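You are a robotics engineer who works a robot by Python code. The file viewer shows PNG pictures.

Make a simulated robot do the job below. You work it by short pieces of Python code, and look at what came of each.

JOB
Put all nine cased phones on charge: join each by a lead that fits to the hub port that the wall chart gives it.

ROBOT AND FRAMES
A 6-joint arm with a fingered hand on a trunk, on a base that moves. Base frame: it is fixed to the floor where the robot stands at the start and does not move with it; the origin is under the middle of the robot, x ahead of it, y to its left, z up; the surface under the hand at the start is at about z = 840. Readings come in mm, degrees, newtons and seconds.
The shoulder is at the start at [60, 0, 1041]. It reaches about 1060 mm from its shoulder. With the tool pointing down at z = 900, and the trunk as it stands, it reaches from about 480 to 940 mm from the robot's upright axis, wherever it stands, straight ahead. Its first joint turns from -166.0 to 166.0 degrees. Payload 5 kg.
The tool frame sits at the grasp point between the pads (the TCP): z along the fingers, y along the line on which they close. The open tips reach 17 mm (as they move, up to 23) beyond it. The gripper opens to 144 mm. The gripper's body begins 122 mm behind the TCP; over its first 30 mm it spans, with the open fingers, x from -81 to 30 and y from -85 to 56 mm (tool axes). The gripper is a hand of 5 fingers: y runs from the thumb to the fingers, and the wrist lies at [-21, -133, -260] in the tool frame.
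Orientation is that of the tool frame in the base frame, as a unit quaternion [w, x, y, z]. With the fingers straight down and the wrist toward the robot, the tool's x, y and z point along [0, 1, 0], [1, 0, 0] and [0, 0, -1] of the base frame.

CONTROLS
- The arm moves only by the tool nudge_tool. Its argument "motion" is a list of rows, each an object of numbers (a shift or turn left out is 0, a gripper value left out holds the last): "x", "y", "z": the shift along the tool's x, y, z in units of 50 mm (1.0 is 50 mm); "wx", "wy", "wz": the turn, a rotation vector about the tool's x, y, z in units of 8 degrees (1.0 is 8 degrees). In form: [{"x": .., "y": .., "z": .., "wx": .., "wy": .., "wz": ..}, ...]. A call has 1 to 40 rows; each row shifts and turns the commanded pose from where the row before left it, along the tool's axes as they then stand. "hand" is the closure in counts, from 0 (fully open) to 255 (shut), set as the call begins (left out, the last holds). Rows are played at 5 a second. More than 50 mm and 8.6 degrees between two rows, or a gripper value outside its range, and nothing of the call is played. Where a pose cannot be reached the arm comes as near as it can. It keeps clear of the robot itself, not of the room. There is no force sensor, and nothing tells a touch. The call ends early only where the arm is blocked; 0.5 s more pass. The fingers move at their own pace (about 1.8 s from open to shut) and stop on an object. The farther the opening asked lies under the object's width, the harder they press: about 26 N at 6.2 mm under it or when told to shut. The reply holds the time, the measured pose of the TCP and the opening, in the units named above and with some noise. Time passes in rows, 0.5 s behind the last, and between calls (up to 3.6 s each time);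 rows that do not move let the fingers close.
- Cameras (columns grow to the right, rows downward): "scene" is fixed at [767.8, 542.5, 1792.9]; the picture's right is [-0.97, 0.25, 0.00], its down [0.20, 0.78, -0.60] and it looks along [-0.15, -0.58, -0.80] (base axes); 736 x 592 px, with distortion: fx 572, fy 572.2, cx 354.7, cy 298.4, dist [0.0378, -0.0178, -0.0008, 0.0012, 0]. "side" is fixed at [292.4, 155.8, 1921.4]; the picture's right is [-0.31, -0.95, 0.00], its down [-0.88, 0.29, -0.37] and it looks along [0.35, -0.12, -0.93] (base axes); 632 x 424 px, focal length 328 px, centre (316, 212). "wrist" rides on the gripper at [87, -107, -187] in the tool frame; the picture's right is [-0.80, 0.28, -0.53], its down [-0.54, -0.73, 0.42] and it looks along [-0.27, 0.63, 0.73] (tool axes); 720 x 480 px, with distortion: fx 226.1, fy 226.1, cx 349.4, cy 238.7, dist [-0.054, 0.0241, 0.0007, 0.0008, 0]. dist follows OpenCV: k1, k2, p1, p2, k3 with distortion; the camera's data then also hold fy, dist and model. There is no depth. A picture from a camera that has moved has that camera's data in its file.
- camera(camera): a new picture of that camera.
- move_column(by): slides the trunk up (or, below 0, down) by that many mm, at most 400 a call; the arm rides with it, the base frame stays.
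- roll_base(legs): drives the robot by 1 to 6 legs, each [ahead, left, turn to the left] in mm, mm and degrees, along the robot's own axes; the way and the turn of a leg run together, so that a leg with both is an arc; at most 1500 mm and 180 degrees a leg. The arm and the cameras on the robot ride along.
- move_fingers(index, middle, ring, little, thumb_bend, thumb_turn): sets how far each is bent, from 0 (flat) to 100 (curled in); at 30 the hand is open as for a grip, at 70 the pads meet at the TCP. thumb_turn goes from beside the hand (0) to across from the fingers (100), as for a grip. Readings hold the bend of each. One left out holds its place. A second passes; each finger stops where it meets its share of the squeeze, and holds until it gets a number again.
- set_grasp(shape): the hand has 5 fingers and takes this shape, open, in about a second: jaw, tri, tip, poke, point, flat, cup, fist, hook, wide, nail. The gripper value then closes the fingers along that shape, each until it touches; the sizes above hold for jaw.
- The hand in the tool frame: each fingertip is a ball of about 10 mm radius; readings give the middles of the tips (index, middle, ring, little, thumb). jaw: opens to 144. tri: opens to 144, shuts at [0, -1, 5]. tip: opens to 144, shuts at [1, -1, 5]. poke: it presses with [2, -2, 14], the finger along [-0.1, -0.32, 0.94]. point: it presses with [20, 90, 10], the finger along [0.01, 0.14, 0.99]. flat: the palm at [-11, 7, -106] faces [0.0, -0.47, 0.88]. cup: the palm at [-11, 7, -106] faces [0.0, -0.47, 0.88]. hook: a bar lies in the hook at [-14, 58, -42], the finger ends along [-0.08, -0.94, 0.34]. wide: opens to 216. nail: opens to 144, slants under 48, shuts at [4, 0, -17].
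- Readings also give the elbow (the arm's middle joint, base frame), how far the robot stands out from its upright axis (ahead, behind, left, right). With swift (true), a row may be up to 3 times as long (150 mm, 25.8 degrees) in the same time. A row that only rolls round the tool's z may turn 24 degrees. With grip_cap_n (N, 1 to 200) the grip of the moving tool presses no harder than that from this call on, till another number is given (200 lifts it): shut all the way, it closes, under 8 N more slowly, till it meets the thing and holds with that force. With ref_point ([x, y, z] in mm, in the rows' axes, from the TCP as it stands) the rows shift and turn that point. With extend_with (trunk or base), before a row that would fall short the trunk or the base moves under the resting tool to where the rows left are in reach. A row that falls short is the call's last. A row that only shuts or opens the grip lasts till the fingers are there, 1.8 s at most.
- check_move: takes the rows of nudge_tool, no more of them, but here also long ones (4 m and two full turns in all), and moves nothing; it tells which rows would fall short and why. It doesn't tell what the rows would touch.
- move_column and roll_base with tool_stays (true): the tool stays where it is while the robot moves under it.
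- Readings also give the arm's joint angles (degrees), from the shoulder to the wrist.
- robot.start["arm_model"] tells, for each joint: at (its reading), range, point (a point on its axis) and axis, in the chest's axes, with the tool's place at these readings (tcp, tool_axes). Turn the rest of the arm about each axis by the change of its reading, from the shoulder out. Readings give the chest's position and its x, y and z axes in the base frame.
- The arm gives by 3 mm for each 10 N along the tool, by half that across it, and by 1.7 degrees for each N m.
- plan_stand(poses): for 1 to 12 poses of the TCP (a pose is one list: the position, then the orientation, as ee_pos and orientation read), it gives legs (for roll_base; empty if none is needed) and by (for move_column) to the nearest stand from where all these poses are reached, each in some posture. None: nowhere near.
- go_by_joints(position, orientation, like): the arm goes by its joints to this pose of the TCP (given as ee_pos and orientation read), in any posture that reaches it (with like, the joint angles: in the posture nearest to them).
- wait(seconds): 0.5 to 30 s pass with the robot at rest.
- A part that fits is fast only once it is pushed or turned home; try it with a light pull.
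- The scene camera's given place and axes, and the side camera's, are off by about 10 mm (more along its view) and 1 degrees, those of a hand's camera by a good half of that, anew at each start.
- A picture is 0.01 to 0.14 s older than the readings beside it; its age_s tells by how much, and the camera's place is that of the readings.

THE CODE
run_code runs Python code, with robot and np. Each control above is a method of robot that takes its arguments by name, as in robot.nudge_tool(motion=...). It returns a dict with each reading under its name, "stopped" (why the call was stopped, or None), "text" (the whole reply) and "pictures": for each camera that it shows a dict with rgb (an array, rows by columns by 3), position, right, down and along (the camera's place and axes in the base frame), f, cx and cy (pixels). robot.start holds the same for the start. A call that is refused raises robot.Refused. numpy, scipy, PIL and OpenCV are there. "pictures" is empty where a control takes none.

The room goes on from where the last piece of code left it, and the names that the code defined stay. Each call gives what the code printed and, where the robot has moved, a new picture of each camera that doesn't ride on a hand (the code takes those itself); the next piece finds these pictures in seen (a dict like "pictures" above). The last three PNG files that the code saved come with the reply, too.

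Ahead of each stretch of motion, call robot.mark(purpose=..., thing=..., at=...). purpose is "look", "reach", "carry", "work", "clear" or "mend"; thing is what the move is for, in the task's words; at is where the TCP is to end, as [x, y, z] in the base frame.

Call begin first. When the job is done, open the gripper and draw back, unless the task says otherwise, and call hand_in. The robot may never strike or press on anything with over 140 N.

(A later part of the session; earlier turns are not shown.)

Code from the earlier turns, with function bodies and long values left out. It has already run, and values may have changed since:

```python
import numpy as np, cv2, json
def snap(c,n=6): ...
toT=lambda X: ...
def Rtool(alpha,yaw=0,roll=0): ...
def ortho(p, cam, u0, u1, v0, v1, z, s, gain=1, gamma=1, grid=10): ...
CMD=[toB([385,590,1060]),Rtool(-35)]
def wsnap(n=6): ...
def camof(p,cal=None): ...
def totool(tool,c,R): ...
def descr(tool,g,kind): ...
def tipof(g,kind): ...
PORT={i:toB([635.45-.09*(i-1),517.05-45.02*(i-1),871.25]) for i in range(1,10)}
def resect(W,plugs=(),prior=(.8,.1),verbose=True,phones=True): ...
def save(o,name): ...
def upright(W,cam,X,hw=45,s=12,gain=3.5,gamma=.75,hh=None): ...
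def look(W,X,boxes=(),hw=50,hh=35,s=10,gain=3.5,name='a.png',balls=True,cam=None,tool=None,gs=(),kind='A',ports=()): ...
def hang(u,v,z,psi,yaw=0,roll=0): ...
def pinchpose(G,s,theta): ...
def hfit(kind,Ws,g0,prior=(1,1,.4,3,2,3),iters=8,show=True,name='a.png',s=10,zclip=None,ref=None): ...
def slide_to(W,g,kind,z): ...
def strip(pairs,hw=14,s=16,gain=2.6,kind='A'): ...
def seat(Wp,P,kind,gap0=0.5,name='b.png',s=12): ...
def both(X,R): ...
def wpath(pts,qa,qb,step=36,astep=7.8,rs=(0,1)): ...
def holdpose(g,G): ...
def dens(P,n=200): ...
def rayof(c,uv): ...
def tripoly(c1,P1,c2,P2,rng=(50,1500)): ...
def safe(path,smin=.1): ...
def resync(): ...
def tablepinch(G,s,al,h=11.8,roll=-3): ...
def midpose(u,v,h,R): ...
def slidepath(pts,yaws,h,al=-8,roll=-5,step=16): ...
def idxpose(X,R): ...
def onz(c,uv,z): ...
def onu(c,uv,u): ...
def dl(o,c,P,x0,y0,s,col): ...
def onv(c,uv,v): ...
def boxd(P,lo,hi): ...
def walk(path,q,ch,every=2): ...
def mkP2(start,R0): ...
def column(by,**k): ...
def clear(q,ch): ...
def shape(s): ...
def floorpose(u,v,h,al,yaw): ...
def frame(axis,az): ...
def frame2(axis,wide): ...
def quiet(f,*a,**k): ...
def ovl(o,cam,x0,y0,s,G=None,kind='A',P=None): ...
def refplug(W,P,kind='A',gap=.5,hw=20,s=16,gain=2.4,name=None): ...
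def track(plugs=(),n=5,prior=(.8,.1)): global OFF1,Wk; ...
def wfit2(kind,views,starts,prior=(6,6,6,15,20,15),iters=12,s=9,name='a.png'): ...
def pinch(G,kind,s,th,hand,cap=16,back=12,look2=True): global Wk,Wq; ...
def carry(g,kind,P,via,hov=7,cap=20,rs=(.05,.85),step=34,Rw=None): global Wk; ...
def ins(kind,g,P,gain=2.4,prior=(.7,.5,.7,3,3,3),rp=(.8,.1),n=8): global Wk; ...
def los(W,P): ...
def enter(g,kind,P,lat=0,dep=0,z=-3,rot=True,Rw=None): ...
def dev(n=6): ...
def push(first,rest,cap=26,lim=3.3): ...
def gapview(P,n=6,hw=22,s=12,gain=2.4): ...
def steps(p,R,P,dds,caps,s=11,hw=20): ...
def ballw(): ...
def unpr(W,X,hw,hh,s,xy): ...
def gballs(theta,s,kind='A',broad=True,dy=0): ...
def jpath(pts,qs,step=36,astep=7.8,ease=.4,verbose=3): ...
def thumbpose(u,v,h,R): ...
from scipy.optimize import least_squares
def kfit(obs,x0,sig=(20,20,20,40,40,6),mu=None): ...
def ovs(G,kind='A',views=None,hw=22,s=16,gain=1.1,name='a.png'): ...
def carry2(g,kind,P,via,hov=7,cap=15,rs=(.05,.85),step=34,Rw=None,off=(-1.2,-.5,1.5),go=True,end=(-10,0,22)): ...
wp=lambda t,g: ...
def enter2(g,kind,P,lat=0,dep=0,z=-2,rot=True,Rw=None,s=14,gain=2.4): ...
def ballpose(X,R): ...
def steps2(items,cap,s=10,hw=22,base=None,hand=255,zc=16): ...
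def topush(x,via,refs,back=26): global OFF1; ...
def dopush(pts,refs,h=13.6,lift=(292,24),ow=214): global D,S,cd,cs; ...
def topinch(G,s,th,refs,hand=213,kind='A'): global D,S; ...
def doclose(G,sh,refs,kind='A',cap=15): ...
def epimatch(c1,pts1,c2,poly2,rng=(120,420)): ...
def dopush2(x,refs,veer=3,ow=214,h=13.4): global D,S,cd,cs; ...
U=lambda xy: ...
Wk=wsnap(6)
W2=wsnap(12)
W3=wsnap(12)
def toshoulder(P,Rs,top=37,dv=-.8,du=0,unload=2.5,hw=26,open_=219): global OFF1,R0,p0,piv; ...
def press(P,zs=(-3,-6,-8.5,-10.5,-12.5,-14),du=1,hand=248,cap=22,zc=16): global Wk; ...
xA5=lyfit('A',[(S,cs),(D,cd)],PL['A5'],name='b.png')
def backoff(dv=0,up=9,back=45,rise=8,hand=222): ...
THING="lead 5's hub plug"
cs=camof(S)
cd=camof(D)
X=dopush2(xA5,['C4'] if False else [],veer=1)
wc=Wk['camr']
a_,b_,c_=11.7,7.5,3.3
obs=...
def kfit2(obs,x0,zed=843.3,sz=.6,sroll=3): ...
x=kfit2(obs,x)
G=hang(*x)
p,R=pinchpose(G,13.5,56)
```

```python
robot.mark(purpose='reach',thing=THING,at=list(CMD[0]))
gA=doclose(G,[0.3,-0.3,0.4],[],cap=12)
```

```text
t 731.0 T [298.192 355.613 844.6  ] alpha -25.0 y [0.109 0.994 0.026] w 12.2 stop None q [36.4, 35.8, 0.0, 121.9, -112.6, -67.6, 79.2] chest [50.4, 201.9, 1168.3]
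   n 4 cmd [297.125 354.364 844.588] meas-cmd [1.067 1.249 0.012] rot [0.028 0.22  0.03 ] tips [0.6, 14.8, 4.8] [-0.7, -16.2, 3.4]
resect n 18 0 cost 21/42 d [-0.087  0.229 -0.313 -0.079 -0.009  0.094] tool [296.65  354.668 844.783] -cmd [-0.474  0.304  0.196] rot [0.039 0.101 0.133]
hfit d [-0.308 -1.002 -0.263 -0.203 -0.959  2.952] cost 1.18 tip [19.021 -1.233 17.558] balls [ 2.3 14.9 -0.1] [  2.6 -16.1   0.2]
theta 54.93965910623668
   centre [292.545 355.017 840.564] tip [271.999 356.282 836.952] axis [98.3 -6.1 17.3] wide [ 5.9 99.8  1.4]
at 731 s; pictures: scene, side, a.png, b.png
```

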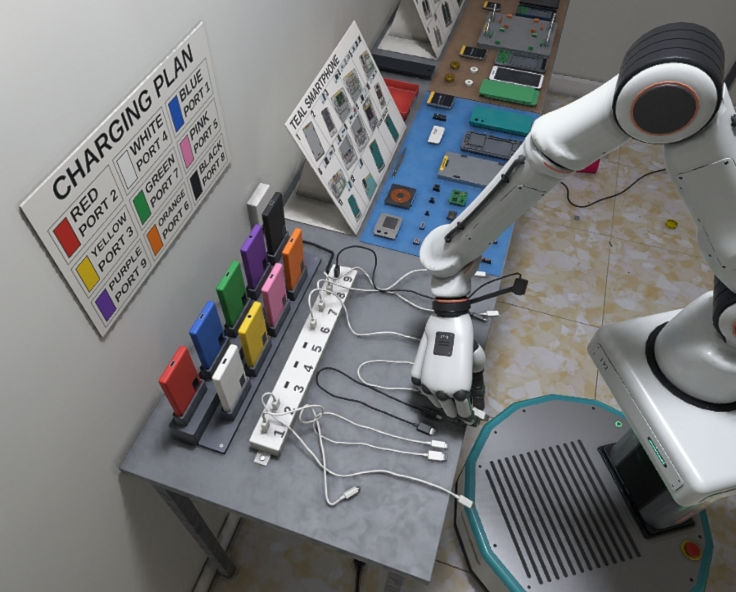

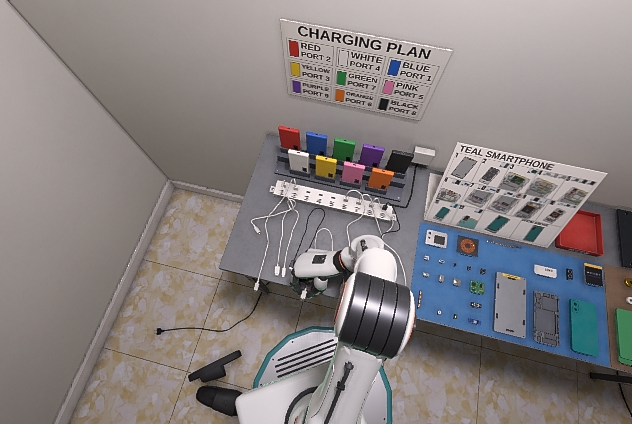

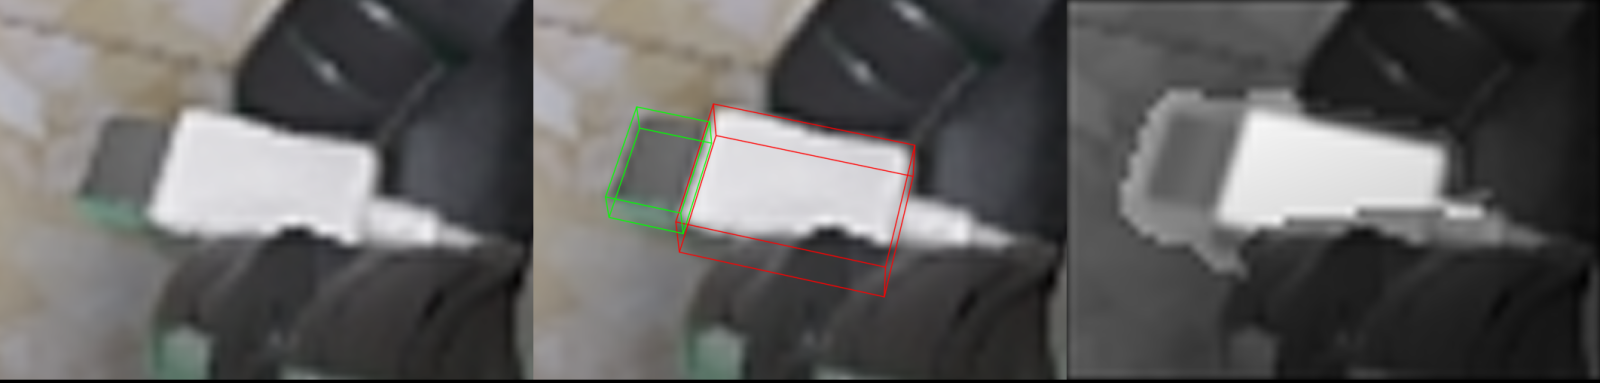

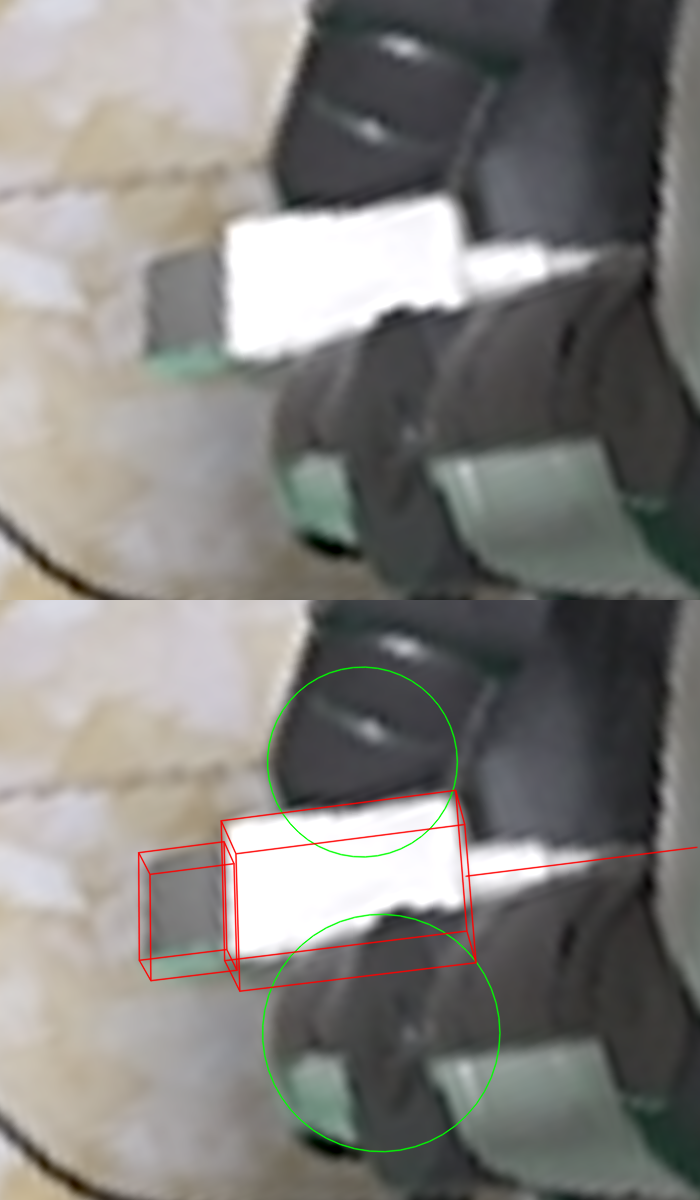

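```python
P=PORT[5]
gB=carry2(gA,'A',P,[(303,354,885),(450,346,950)],rs=(.12,.9),cap=12,off=(0.8,-.7,.7),hov=5.5)
```

```text
min {'slab': 4, 'leg': 208, 'slip': 812, 'hub': 16, 'ph': 55, 'wall': 210, 'ph2': 110, 'cords': 24, 'base': 546, 'floor': 863}
   rows 20 jstep 14 smin 0.27 [  37.   16.  118. -114.  -72.  -26.] [ 37.  38. 129. -45. -48.  85.] cam z 933
t 735.5 T [631.136 338.334 902.3  ] alpha 55.0 y [-0.006  0.999  0.048] w 12.3 stop None q [37.2, 38.1, 0.0, 118.2, -44.8, -59.3, -26.1] chest [50.6, 201.7, 1168.3]
   n 21 cmd [630.844 337.621 901.736] meas-cmd [0.291 0.712 0.564] rot [-0.094 -0.063  0.114] tips [0.6, 14.8, 4.8] [-0.7, -16.2, 3.4]
resect n 10 4 cost 56/78 d [ 0.155 -0.991 -0.408  0.149  0.073  0.016] tool [630.829 337.077 902.697] -cmd [-0.015 -0.544  0.961] rot [0.058 0.043 0.091]
hfit d [-0.547  0.011  0.1   -1.2    0.296 -0.219] cost 1.83 tip [19.591 -1.168 17.706] balls [ 2.8 14.9  0.1] [  3.2 -16.1  -0.2]
   centre [634.171 337.147 897.362] tip [634.048 337.249 876.462] axis [  0.6  -0.5 100. ] wide [  1.9 100.    0.5]
   tip-target [-1.04  0.28  5.21]
at 736 s; pictures: scene, side, a.png, b.png
```

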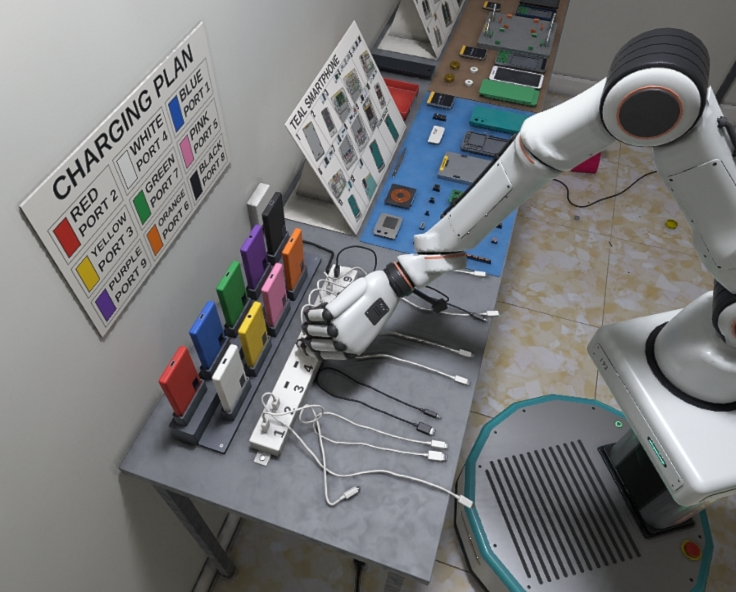

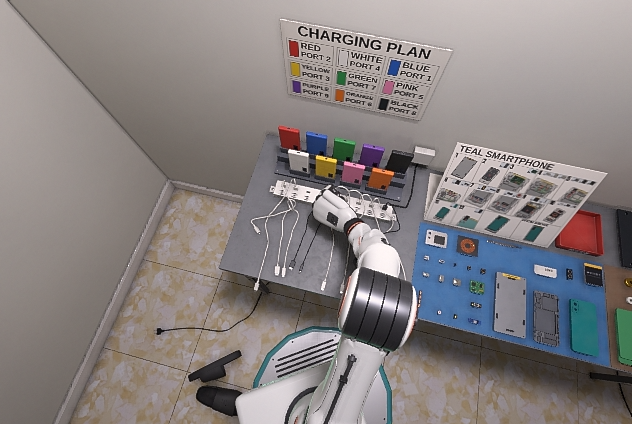

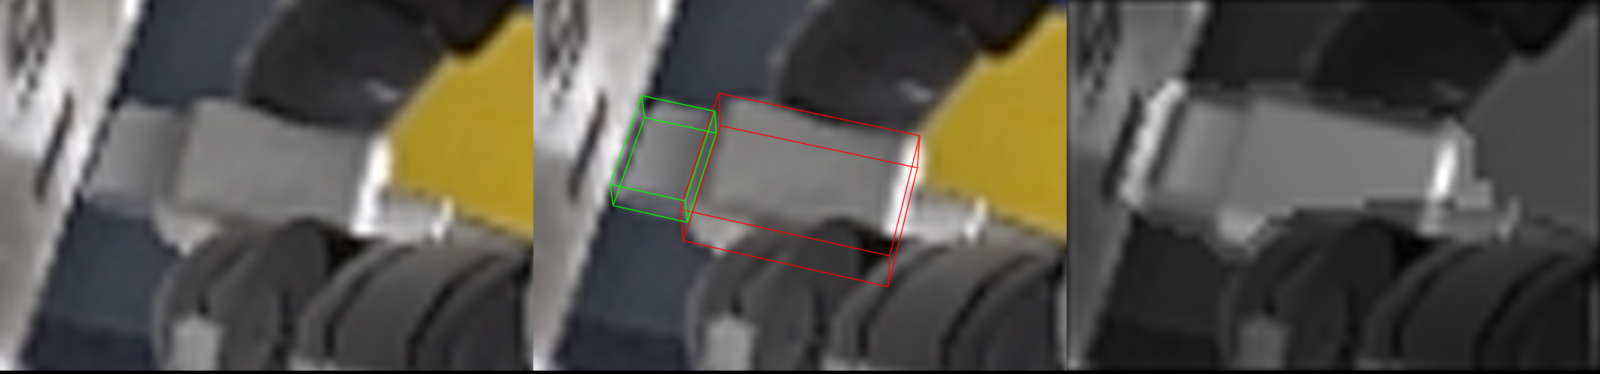

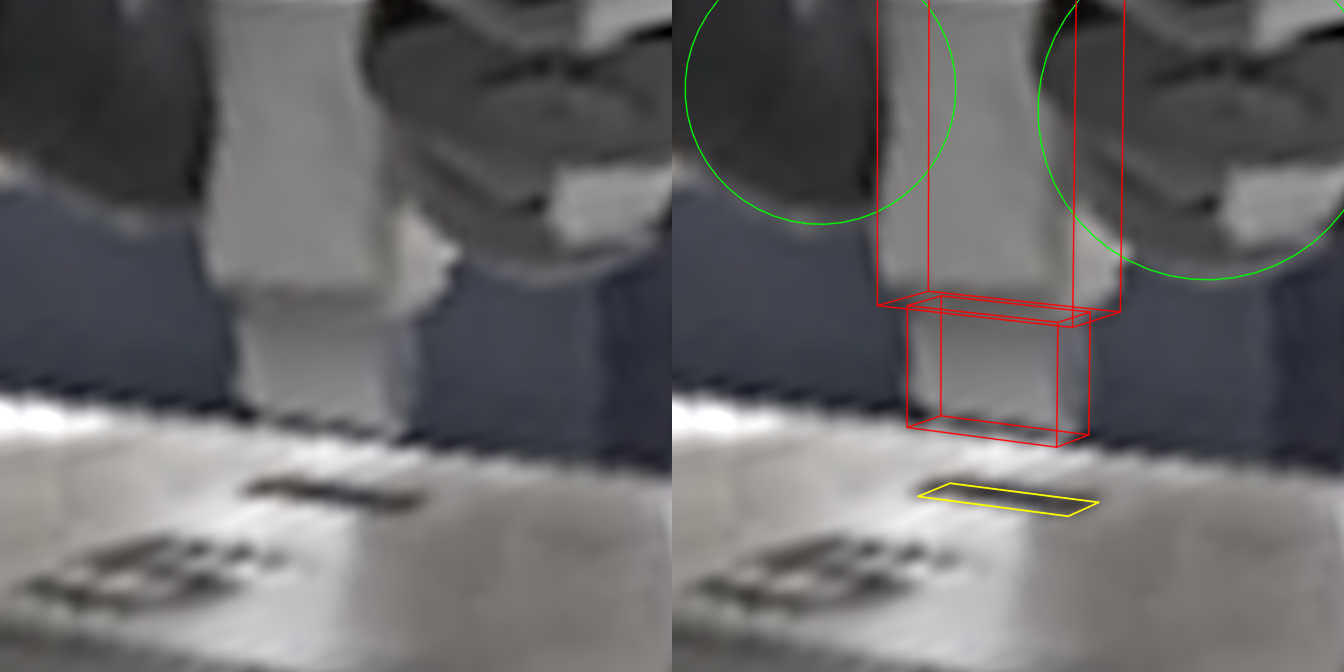

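```python
c0=enter2(gB,'A',P,lat=-0.1,dep=0.5,z=-3)
def chk(g,kind,P,prior=(1.5,.5,.6,3,4,2),n=10,s=14,gain=2.4):
    global W2
    W2=wsnap(n); resect(W2)
    g3=hfit(kind,[W2],g,prior=prior,s=12,iters=8,zclip=P[2],show=False); descr(W2['tool'],g3,kind)
    print('tip-P',toT(W2['tool'][0]+W2['tool'][1]@tipof(g3,kind)-P),'w',W2['read']['gripper_width'])
    look(W2,P+[0,0,12],hw=22,hh=26,s=s,gain=gain,gs=[g3],tool=W2['tool'],cam=W2['camr'],ports=[P],name='a.png',balls=False,kind=kind)
    return g3
g3=chk(gB,'A',P)
```

```text
rows 6 jstep 1 smin 0.32 [ 38.  39. 117. -46. -60. -27.] [ 38.  40. 118. -45. -60. -26.] cam z 924
t 737.2 T [632.172 337.099 894.9  ] alpha 55.3 y [-0.021  0.999  0.046] w 11.2 stop None q [37.5, 39.5, 0.0, 117.3, -45.2, -60.1, -26.7] chest [50.4, 201.8, 1168.3]
   n 6 cmd [632.124 337.733 893.505] meas-cmd [ 0.048 -0.635  1.395] rot [ 0.095 -0.033 -0.144] tips [0.6, 14.8, 4.8] [-0.7, -16.2, 3.4]
lag [-0.2 -1.3  0.8] [-0.8  0.3  0. ]
resect n 9 3 cost 61/69 d [ 1.622 -0.427  0.178 -0.04   0.008  0.029] tool [632.472 337.121 895.779] -cmd [ 0.348 -0.612  2.275] rot [ 0.053 -0.019 -0.153]
hfit d [-0.089  0.211 -0.034  0.44   0.799 -2.299] cost 1.79 tip [19.821 -0.118 17.581] balls [ 2.3 14.8  0.1] [  4.  -16.2  -0. ]
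   centre [635.885 337.427 890.379] tip [635.617 338.264 869.497] axis [ 1.3 -4.  99.9] wide [-0.3 99.9  4. ]
tip-P [ 0.527  1.294 -1.753] w 11.2
at 737 s; pictures: scene, side, a.png
```

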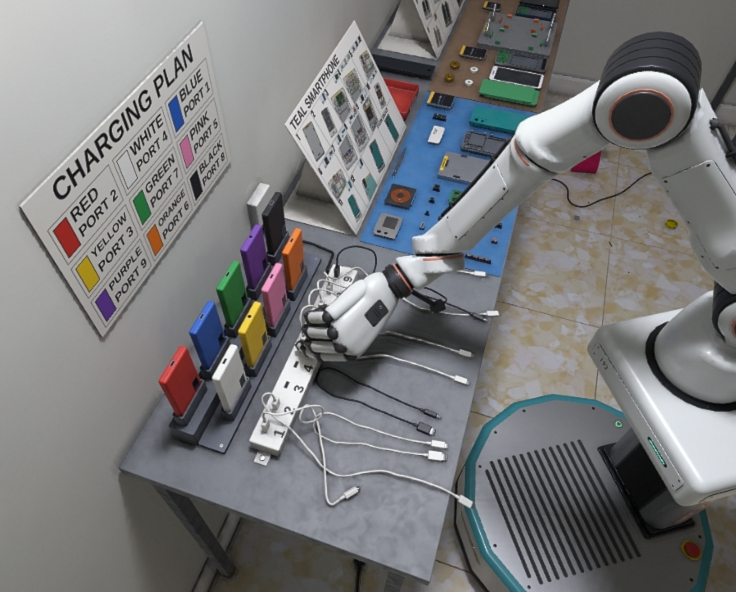

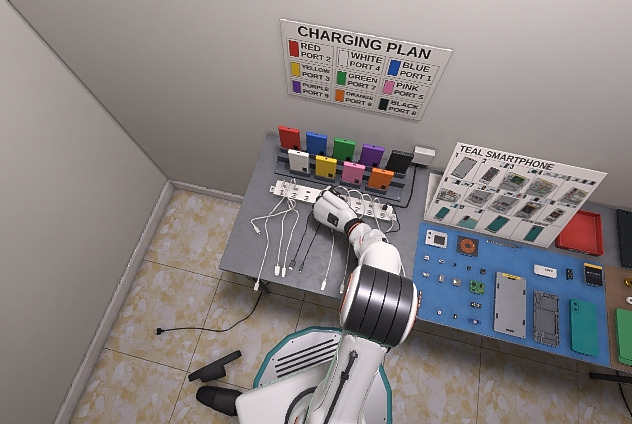

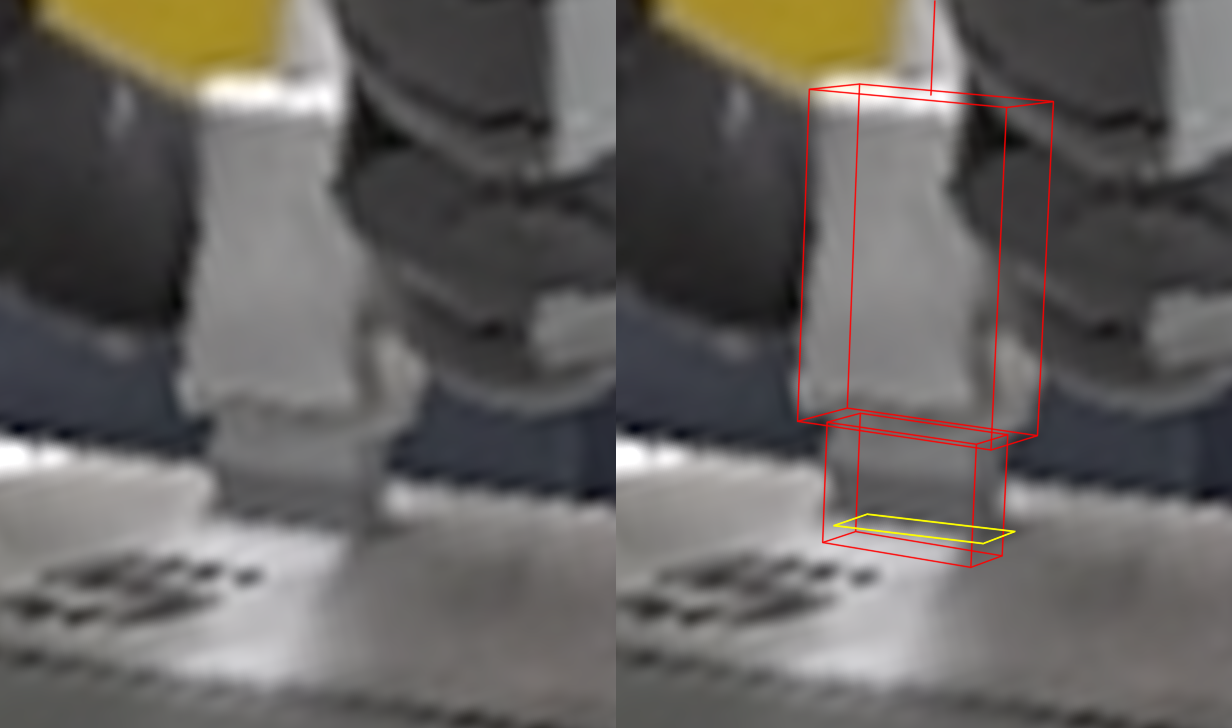

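```python
p0,R0=CMD[0].copy(),CMD[1].copy(); piv=P.copy()
steps2([((0,0,-3.2),(0,0,0))],cap=12,s=12)
```

```text
(0, 0, -3.2) (0, 0, 0) t 737.6 z 894.1 lag [ 0.4 -0.8  3.8] w 11.2 [0.6, 14.8, 4.8] [-0.7, -16.2, 3.4]
at 738 s; pictures: scene, side, a.png
```

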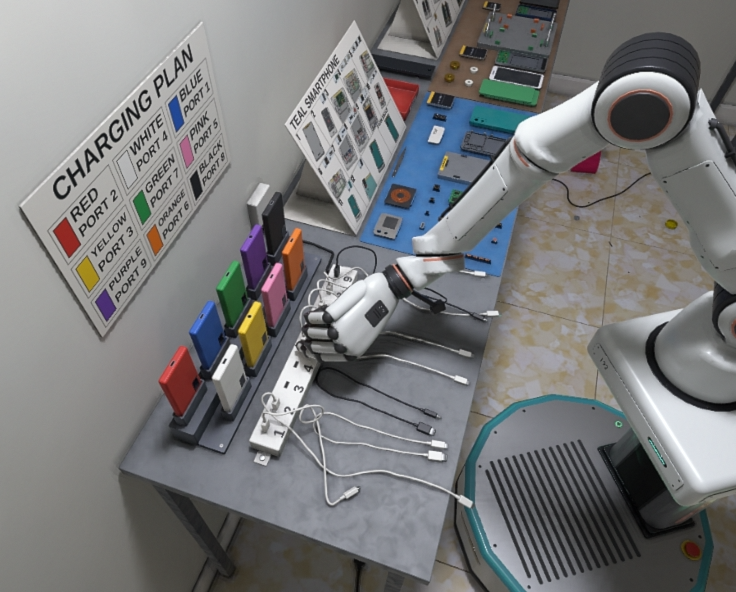

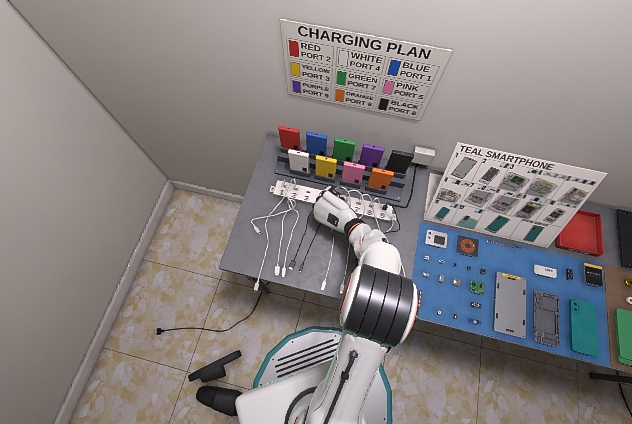

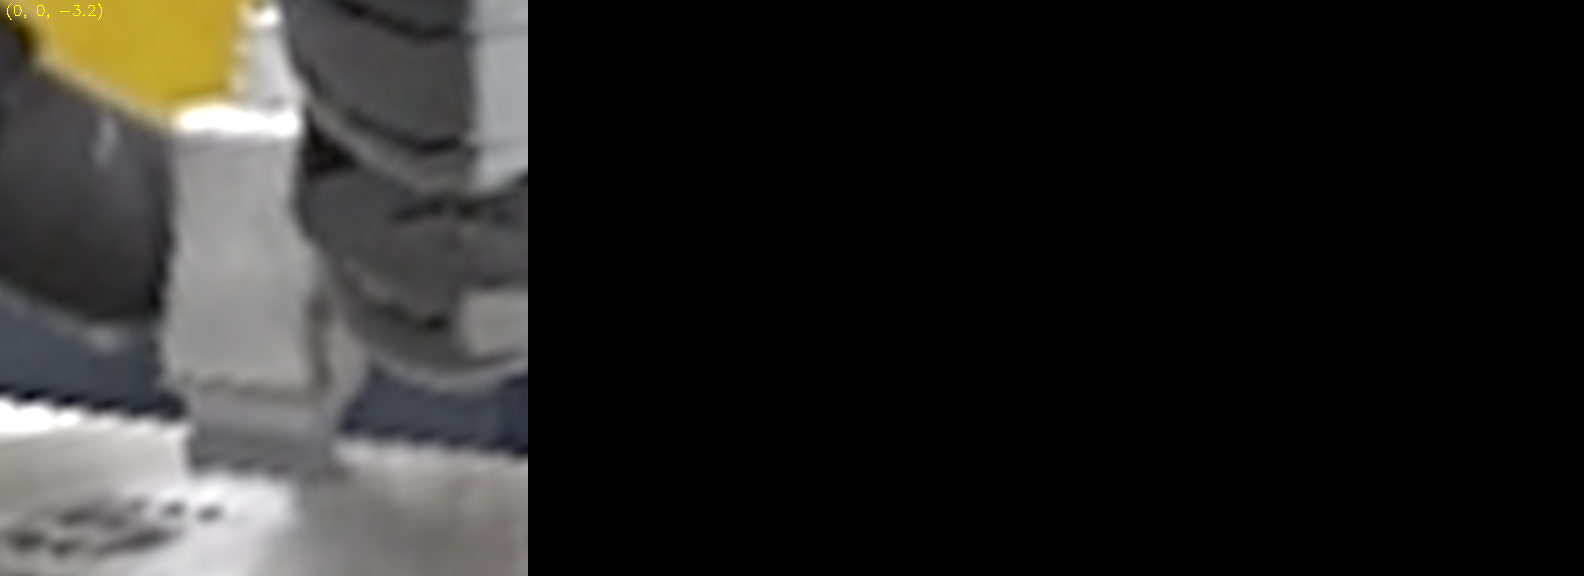

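```python
steps2([((0,0.4,-5.4),(0,0,0))],cap=12,s=12)
```

```text
(0, 0.4, -5.4) (0, 0, 0) t 738.2 z 892.5 lag [ 0.8 -0.7  4.4] w 11.0 [0.6, 14.8, 4.8] [-0.2, -15.4, 3.9]
at 738 s; pictures: scene, side, a.png
```

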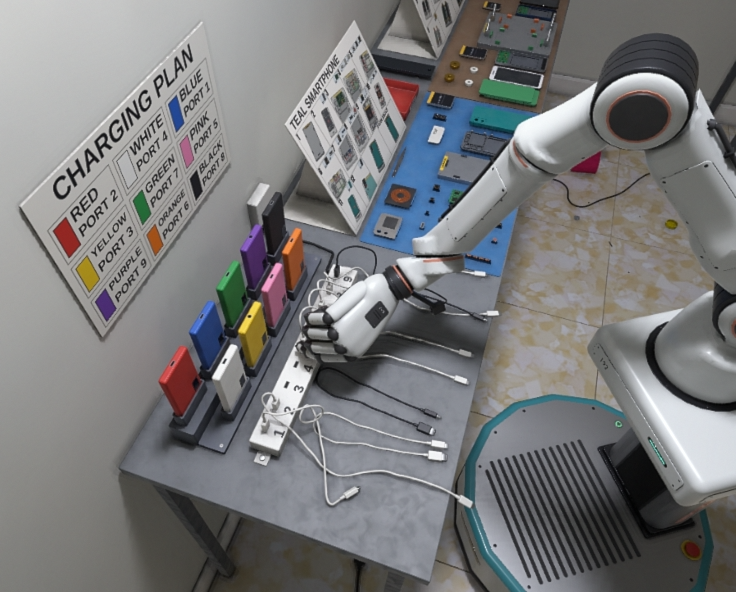

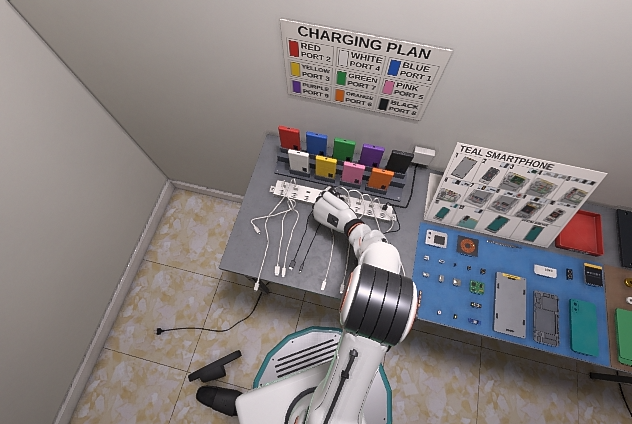

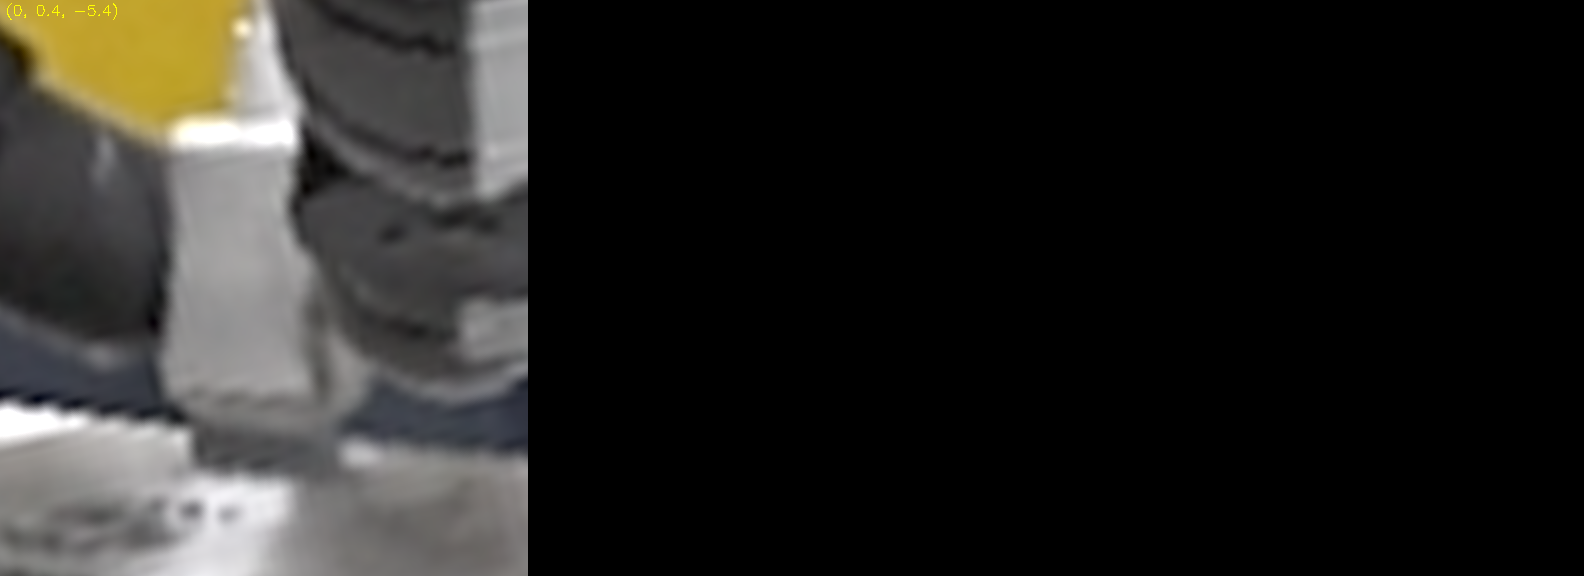

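```python
steps2([((-0.5,0.9,-7.0),(0,0,0))],cap=12,s=12)
```

```text
(-0.5, 0.9, -7.0) (0, 0, 0) t 738.6 z 892.2 lag [ 0.9 -0.8  5.7] w 11.0 [0.6, 14.8, 4.8] [-0.2, -15.4, 3.9]
at 739 s; pictures: scene, side, a.png
```

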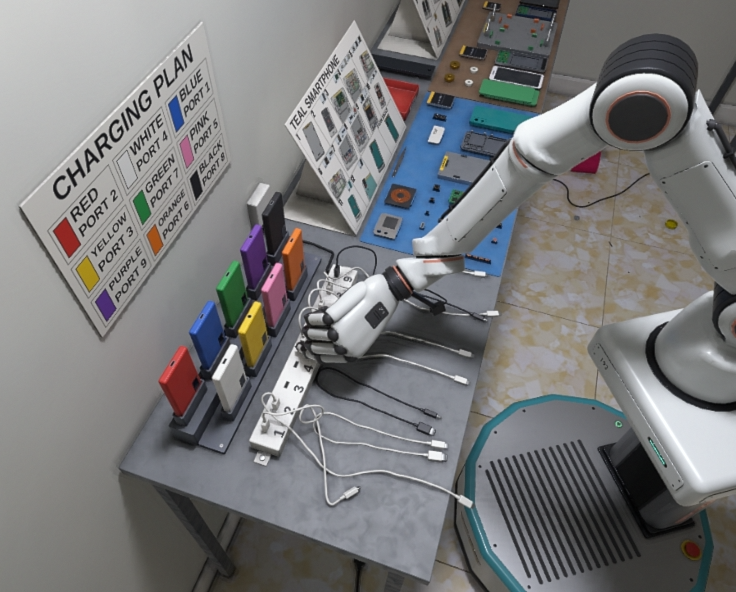

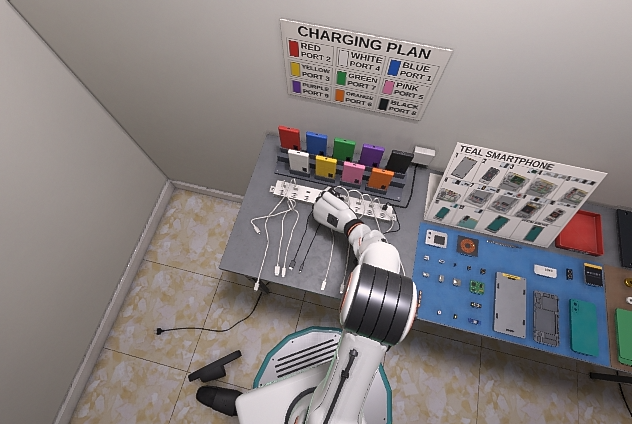

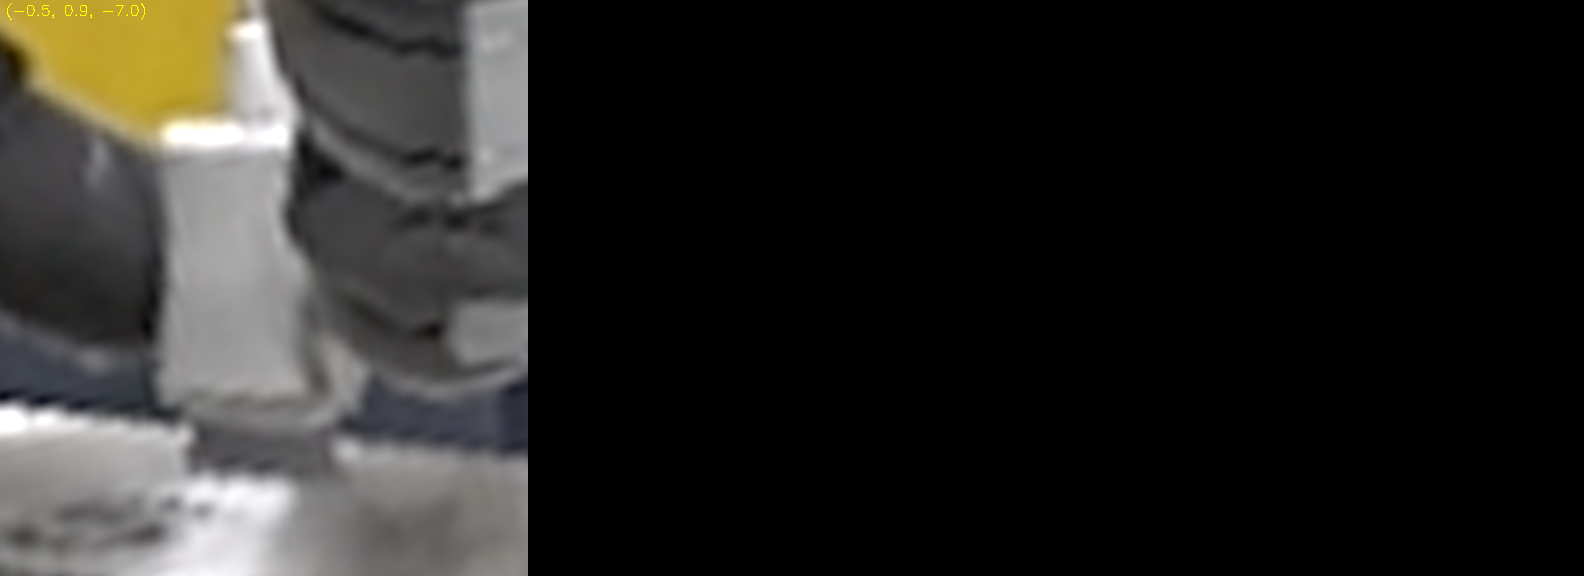

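```python
g4=chk(g3,'A',P,prior=(1.5,.7,1.0,3,6,3))
a=upright(W3,W3['camr'],PORT[6]+[0,0,16],hw=22,hh=26,s=14,gain=2.8)[0]; b=upright(W2,W2['camr'],P+[0,0,16],hw=22,hh=26,s=14,gain=2.8)[0]
save(np.hstack([a,b]),'b.png')
```

```text
resect n 8 4 cost 59/66 d [ 0.668  0.131  1.171  0.003 -0.015 -0.017] tool [632.545 337.86  892.212] -cmd [ 0.921 -0.773  5.707] rot [ 0.045 -0.316 -0.14 ]
hfit d [ 1.201 -0.477  0.018  0.059 -1.918  0.804] cost 1.64 tip [18.437 -0.893 17.452] balls [ 1.3 15.3  0. ] [  1.9 -15.   -0.2]
   centre [635.978 337.641 888.01 ] tip [636.519 338.184 867.124] axis [-2.6 -2.6 99.9] wide [ -0.5 100.    2.6]
tip-P [ 1.429  1.214 -4.126] w 11.0
at 739 s; pictures: a.png, b.png
```

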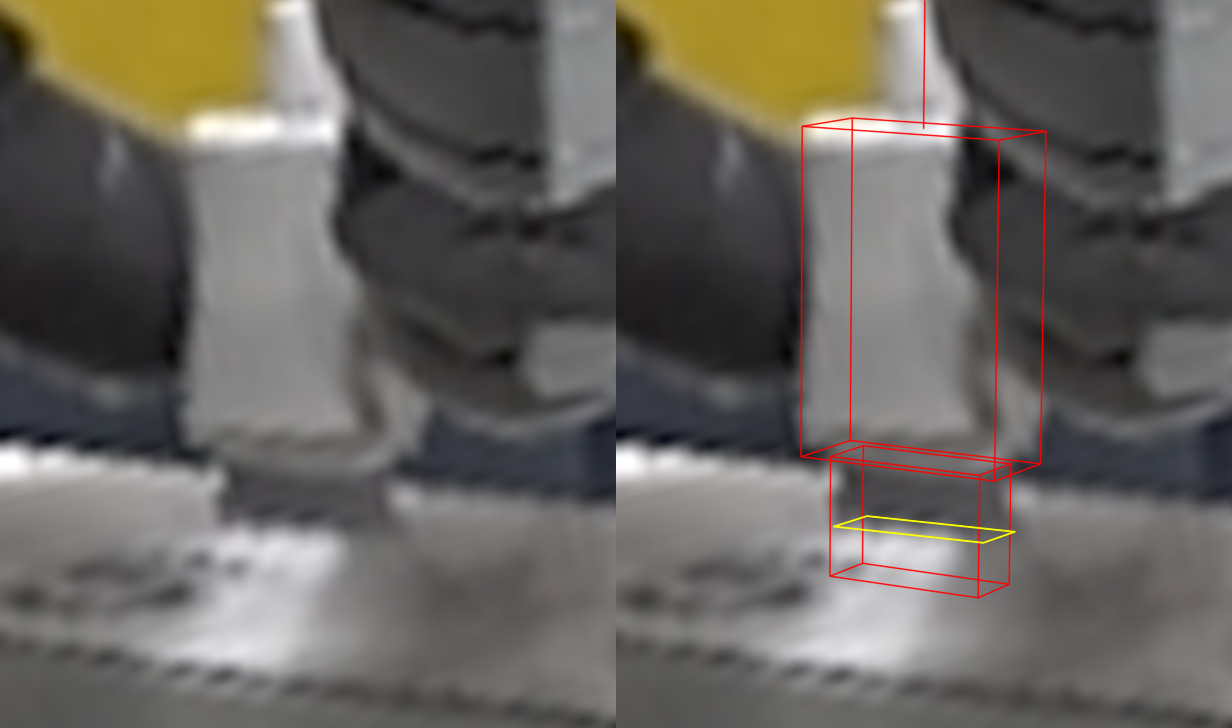

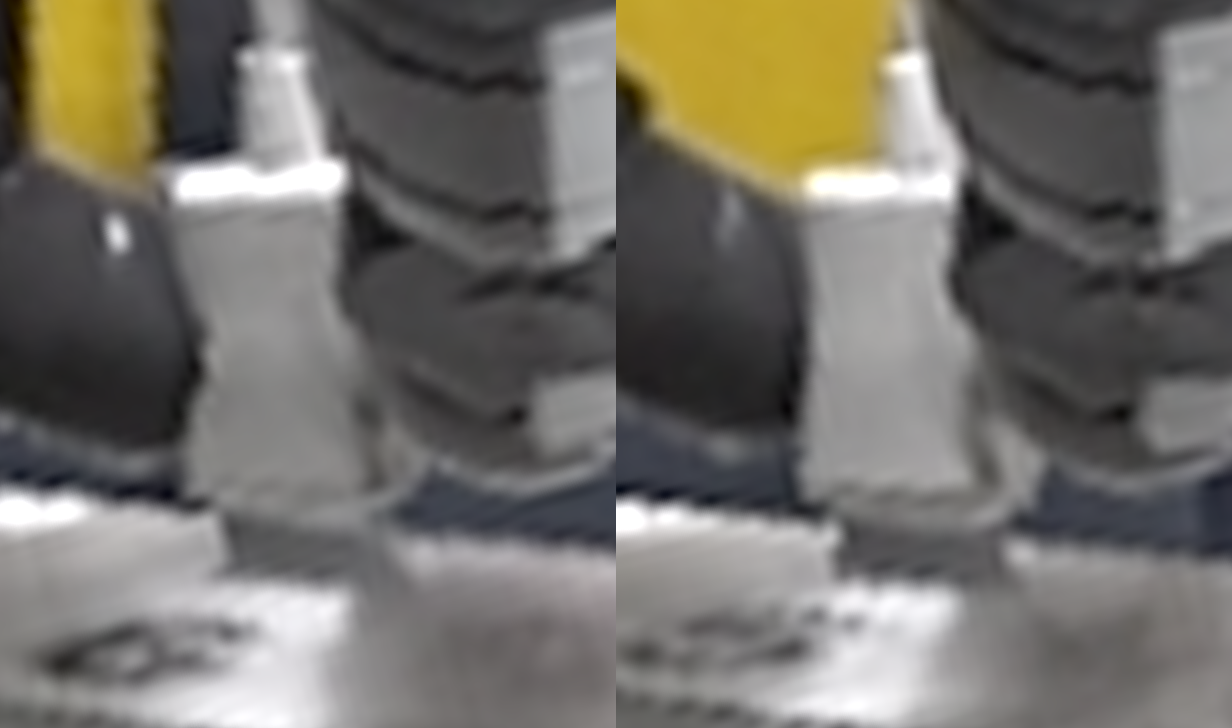

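```python
steps2([((-2.0,1.2,-6.6),(0,0,0))],cap=12,s=12)
```

```text
(-2.0, 1.2, -6.6) (0, 0, 0) t 739.0 z 891.6 lag [ 2.1 -0.8  4.7] w 11.0 [0.6, 14.8, 4.8] [-2.1, -16.4, 4.4]
at 739 s; pictures: scene, side, a.png
```

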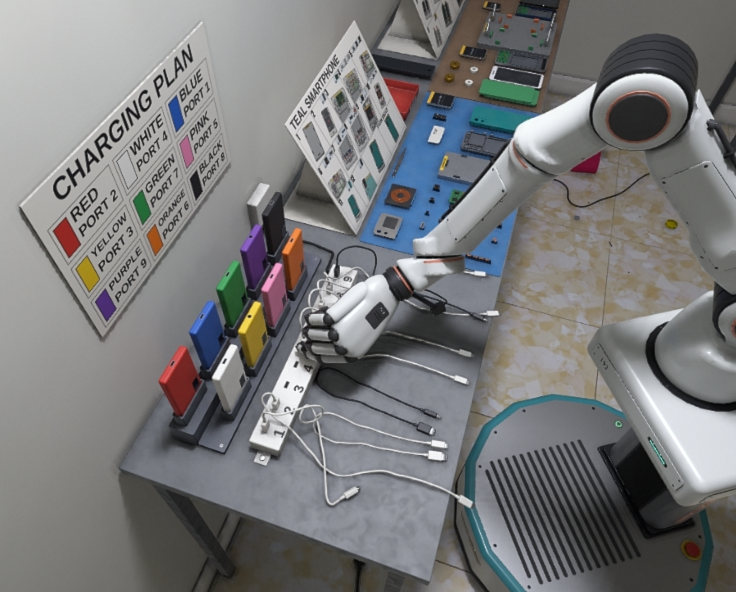

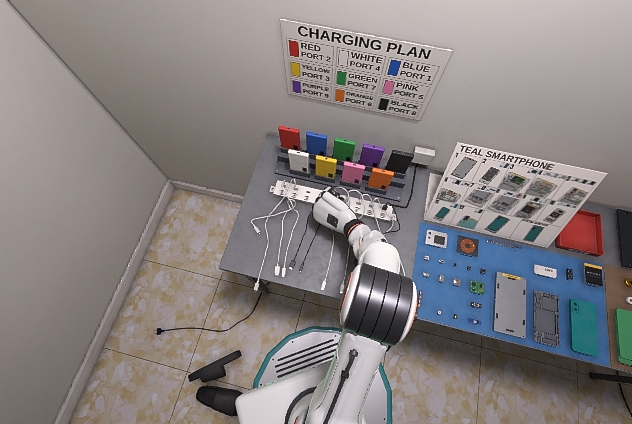

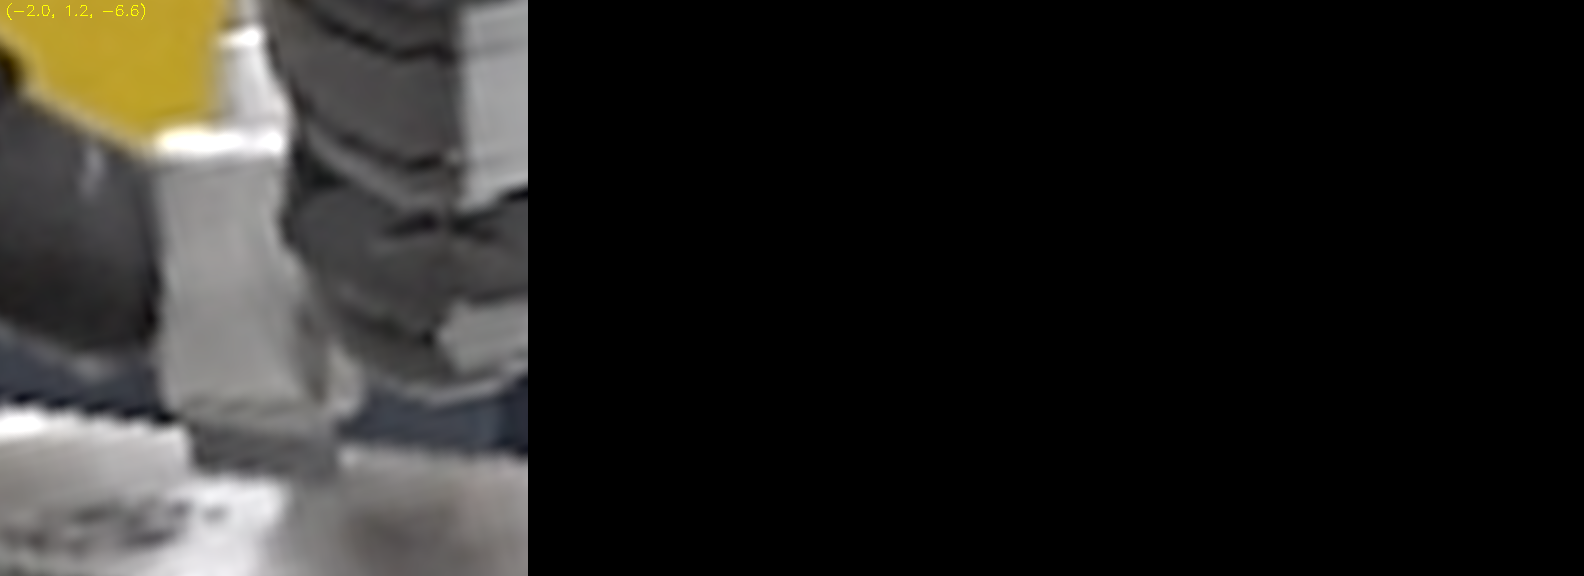

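```python
toshoulder(P,Rtool(55,-0.5,3),unload=3.5,du=0.5)
```

```text
rows 10 jstep 0 smin 0.32 [ 37.  37. 117. -45. -60. -27.] [ 37.  40. 119. -44. -59. -26.] cam z 921
t 741.3 T [631.6 337.8 910.8] alpha 54.9 y [0.007 0.999 0.054] w 18.7 stop None q [37.0, 36.7, 0.0, 118.8, -44.9, -58.6, -25.3] chest [50.6, 201.7, 1168.3]
   n 10 cmd [631.124 337.721 910.806] meas-cmd [ 0.475  0.08  -0.006] rot [0.077 0.167 0.123] tips [1.6, 19.6, 6.0] [-0.1, -21.4, 4.1]
resect n 11 3 cost 48/71 d [ 1.303 -0.354  0.428  0.063 -0.075  0.007] tool [631.314 337.291 912.244] -cmd [ 0.19  -0.429  1.437] rot [0.029 0.157 0.234]
balls [ 0.303 20.126 37.272] [ -0.468 -20.944  37.587]
at 741 s; pictures: scene, side, b.png
```

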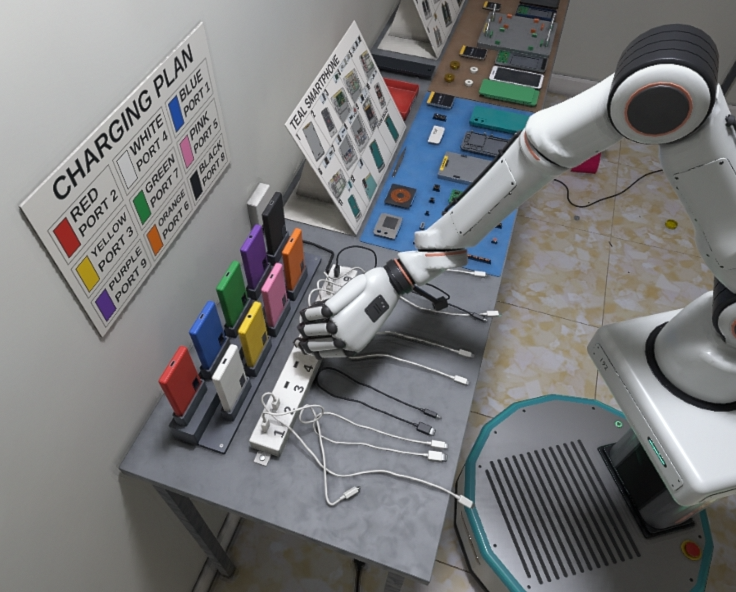

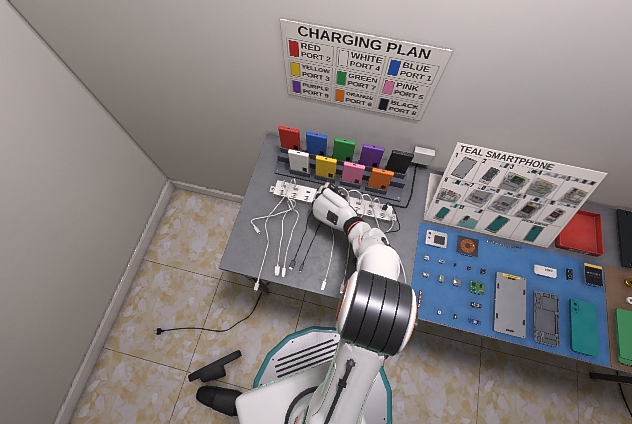

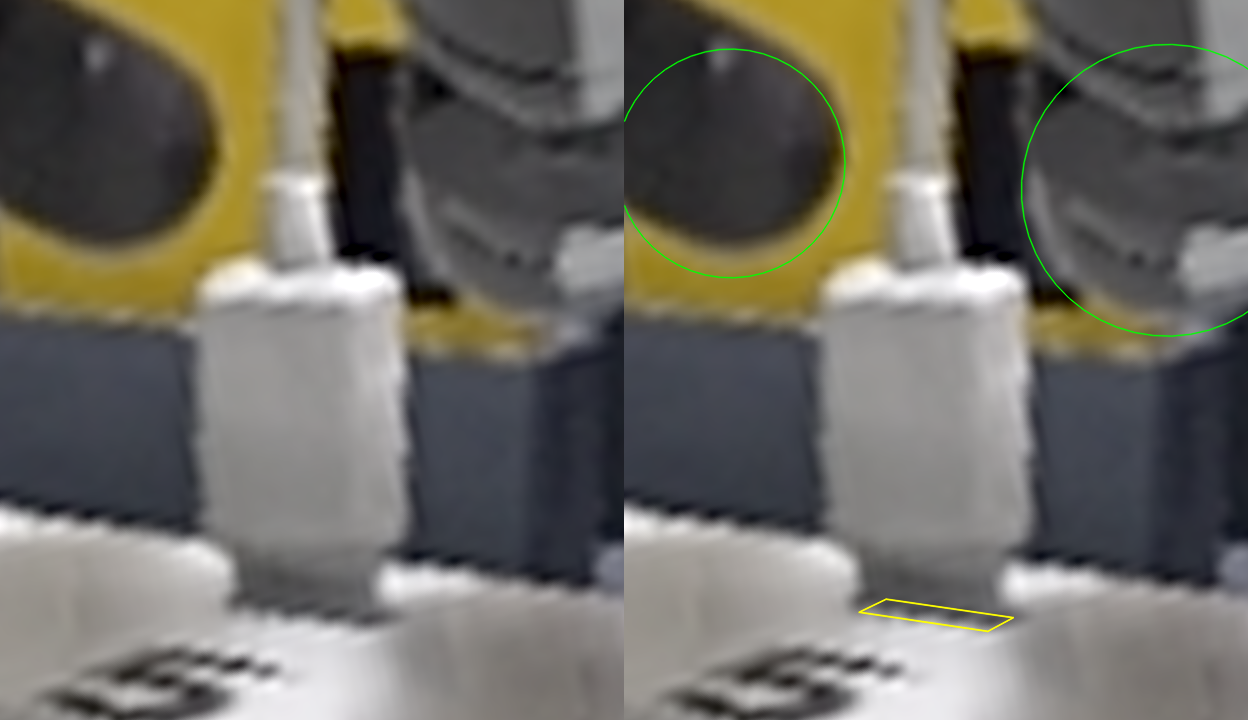

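```python
press(P)
S=snap('scene',10); cs=camof(S); D=snap('side',10); cd=camof(D)
save(ortho(S,cs,270,680,220,560,843,3,grid=20),'b.png')
save(np.clip((Wk['f32']*2.2/255),0,1).__pow__(.8).__mul__(255).astype(np.uint8),'c.png')
```

```text
rows 9 jstep 1 smin 0.32 [ 37.  37. 118. -44. -59. -27.] [ 37.  39. 119. -43. -59. -26.] cam z 927
t 744.2 T [631.684 337.854 904.   ] alpha 55.6 y [0.002 0.998 0.057] w 0.5 stop None q [37.0, 38.2, 0.0, 118.3, -43.5, -59.8, -26.6] chest [49.3, 202.4, 1168.6]
   n 9 cmd [632.124 337.721 896.806] meas-cmd [-0.441  0.134  7.194] rot [ 0.289 -0.578  0.353] tips [1.9, 10.8, 6.1] [-1.7, -11.3, 4.0]
resect n 9 4 cost 49/82 d [-1.484 -0.367 -1.528  0.037 -0.028 -0.006] tool [631.721 338.078 905.207] -cmd [-0.403  0.357  8.4  ] rot [ 0.191 -0.533  0.314]
at 744 s; pictures: scene, side, a.png, b.png, c.png
```

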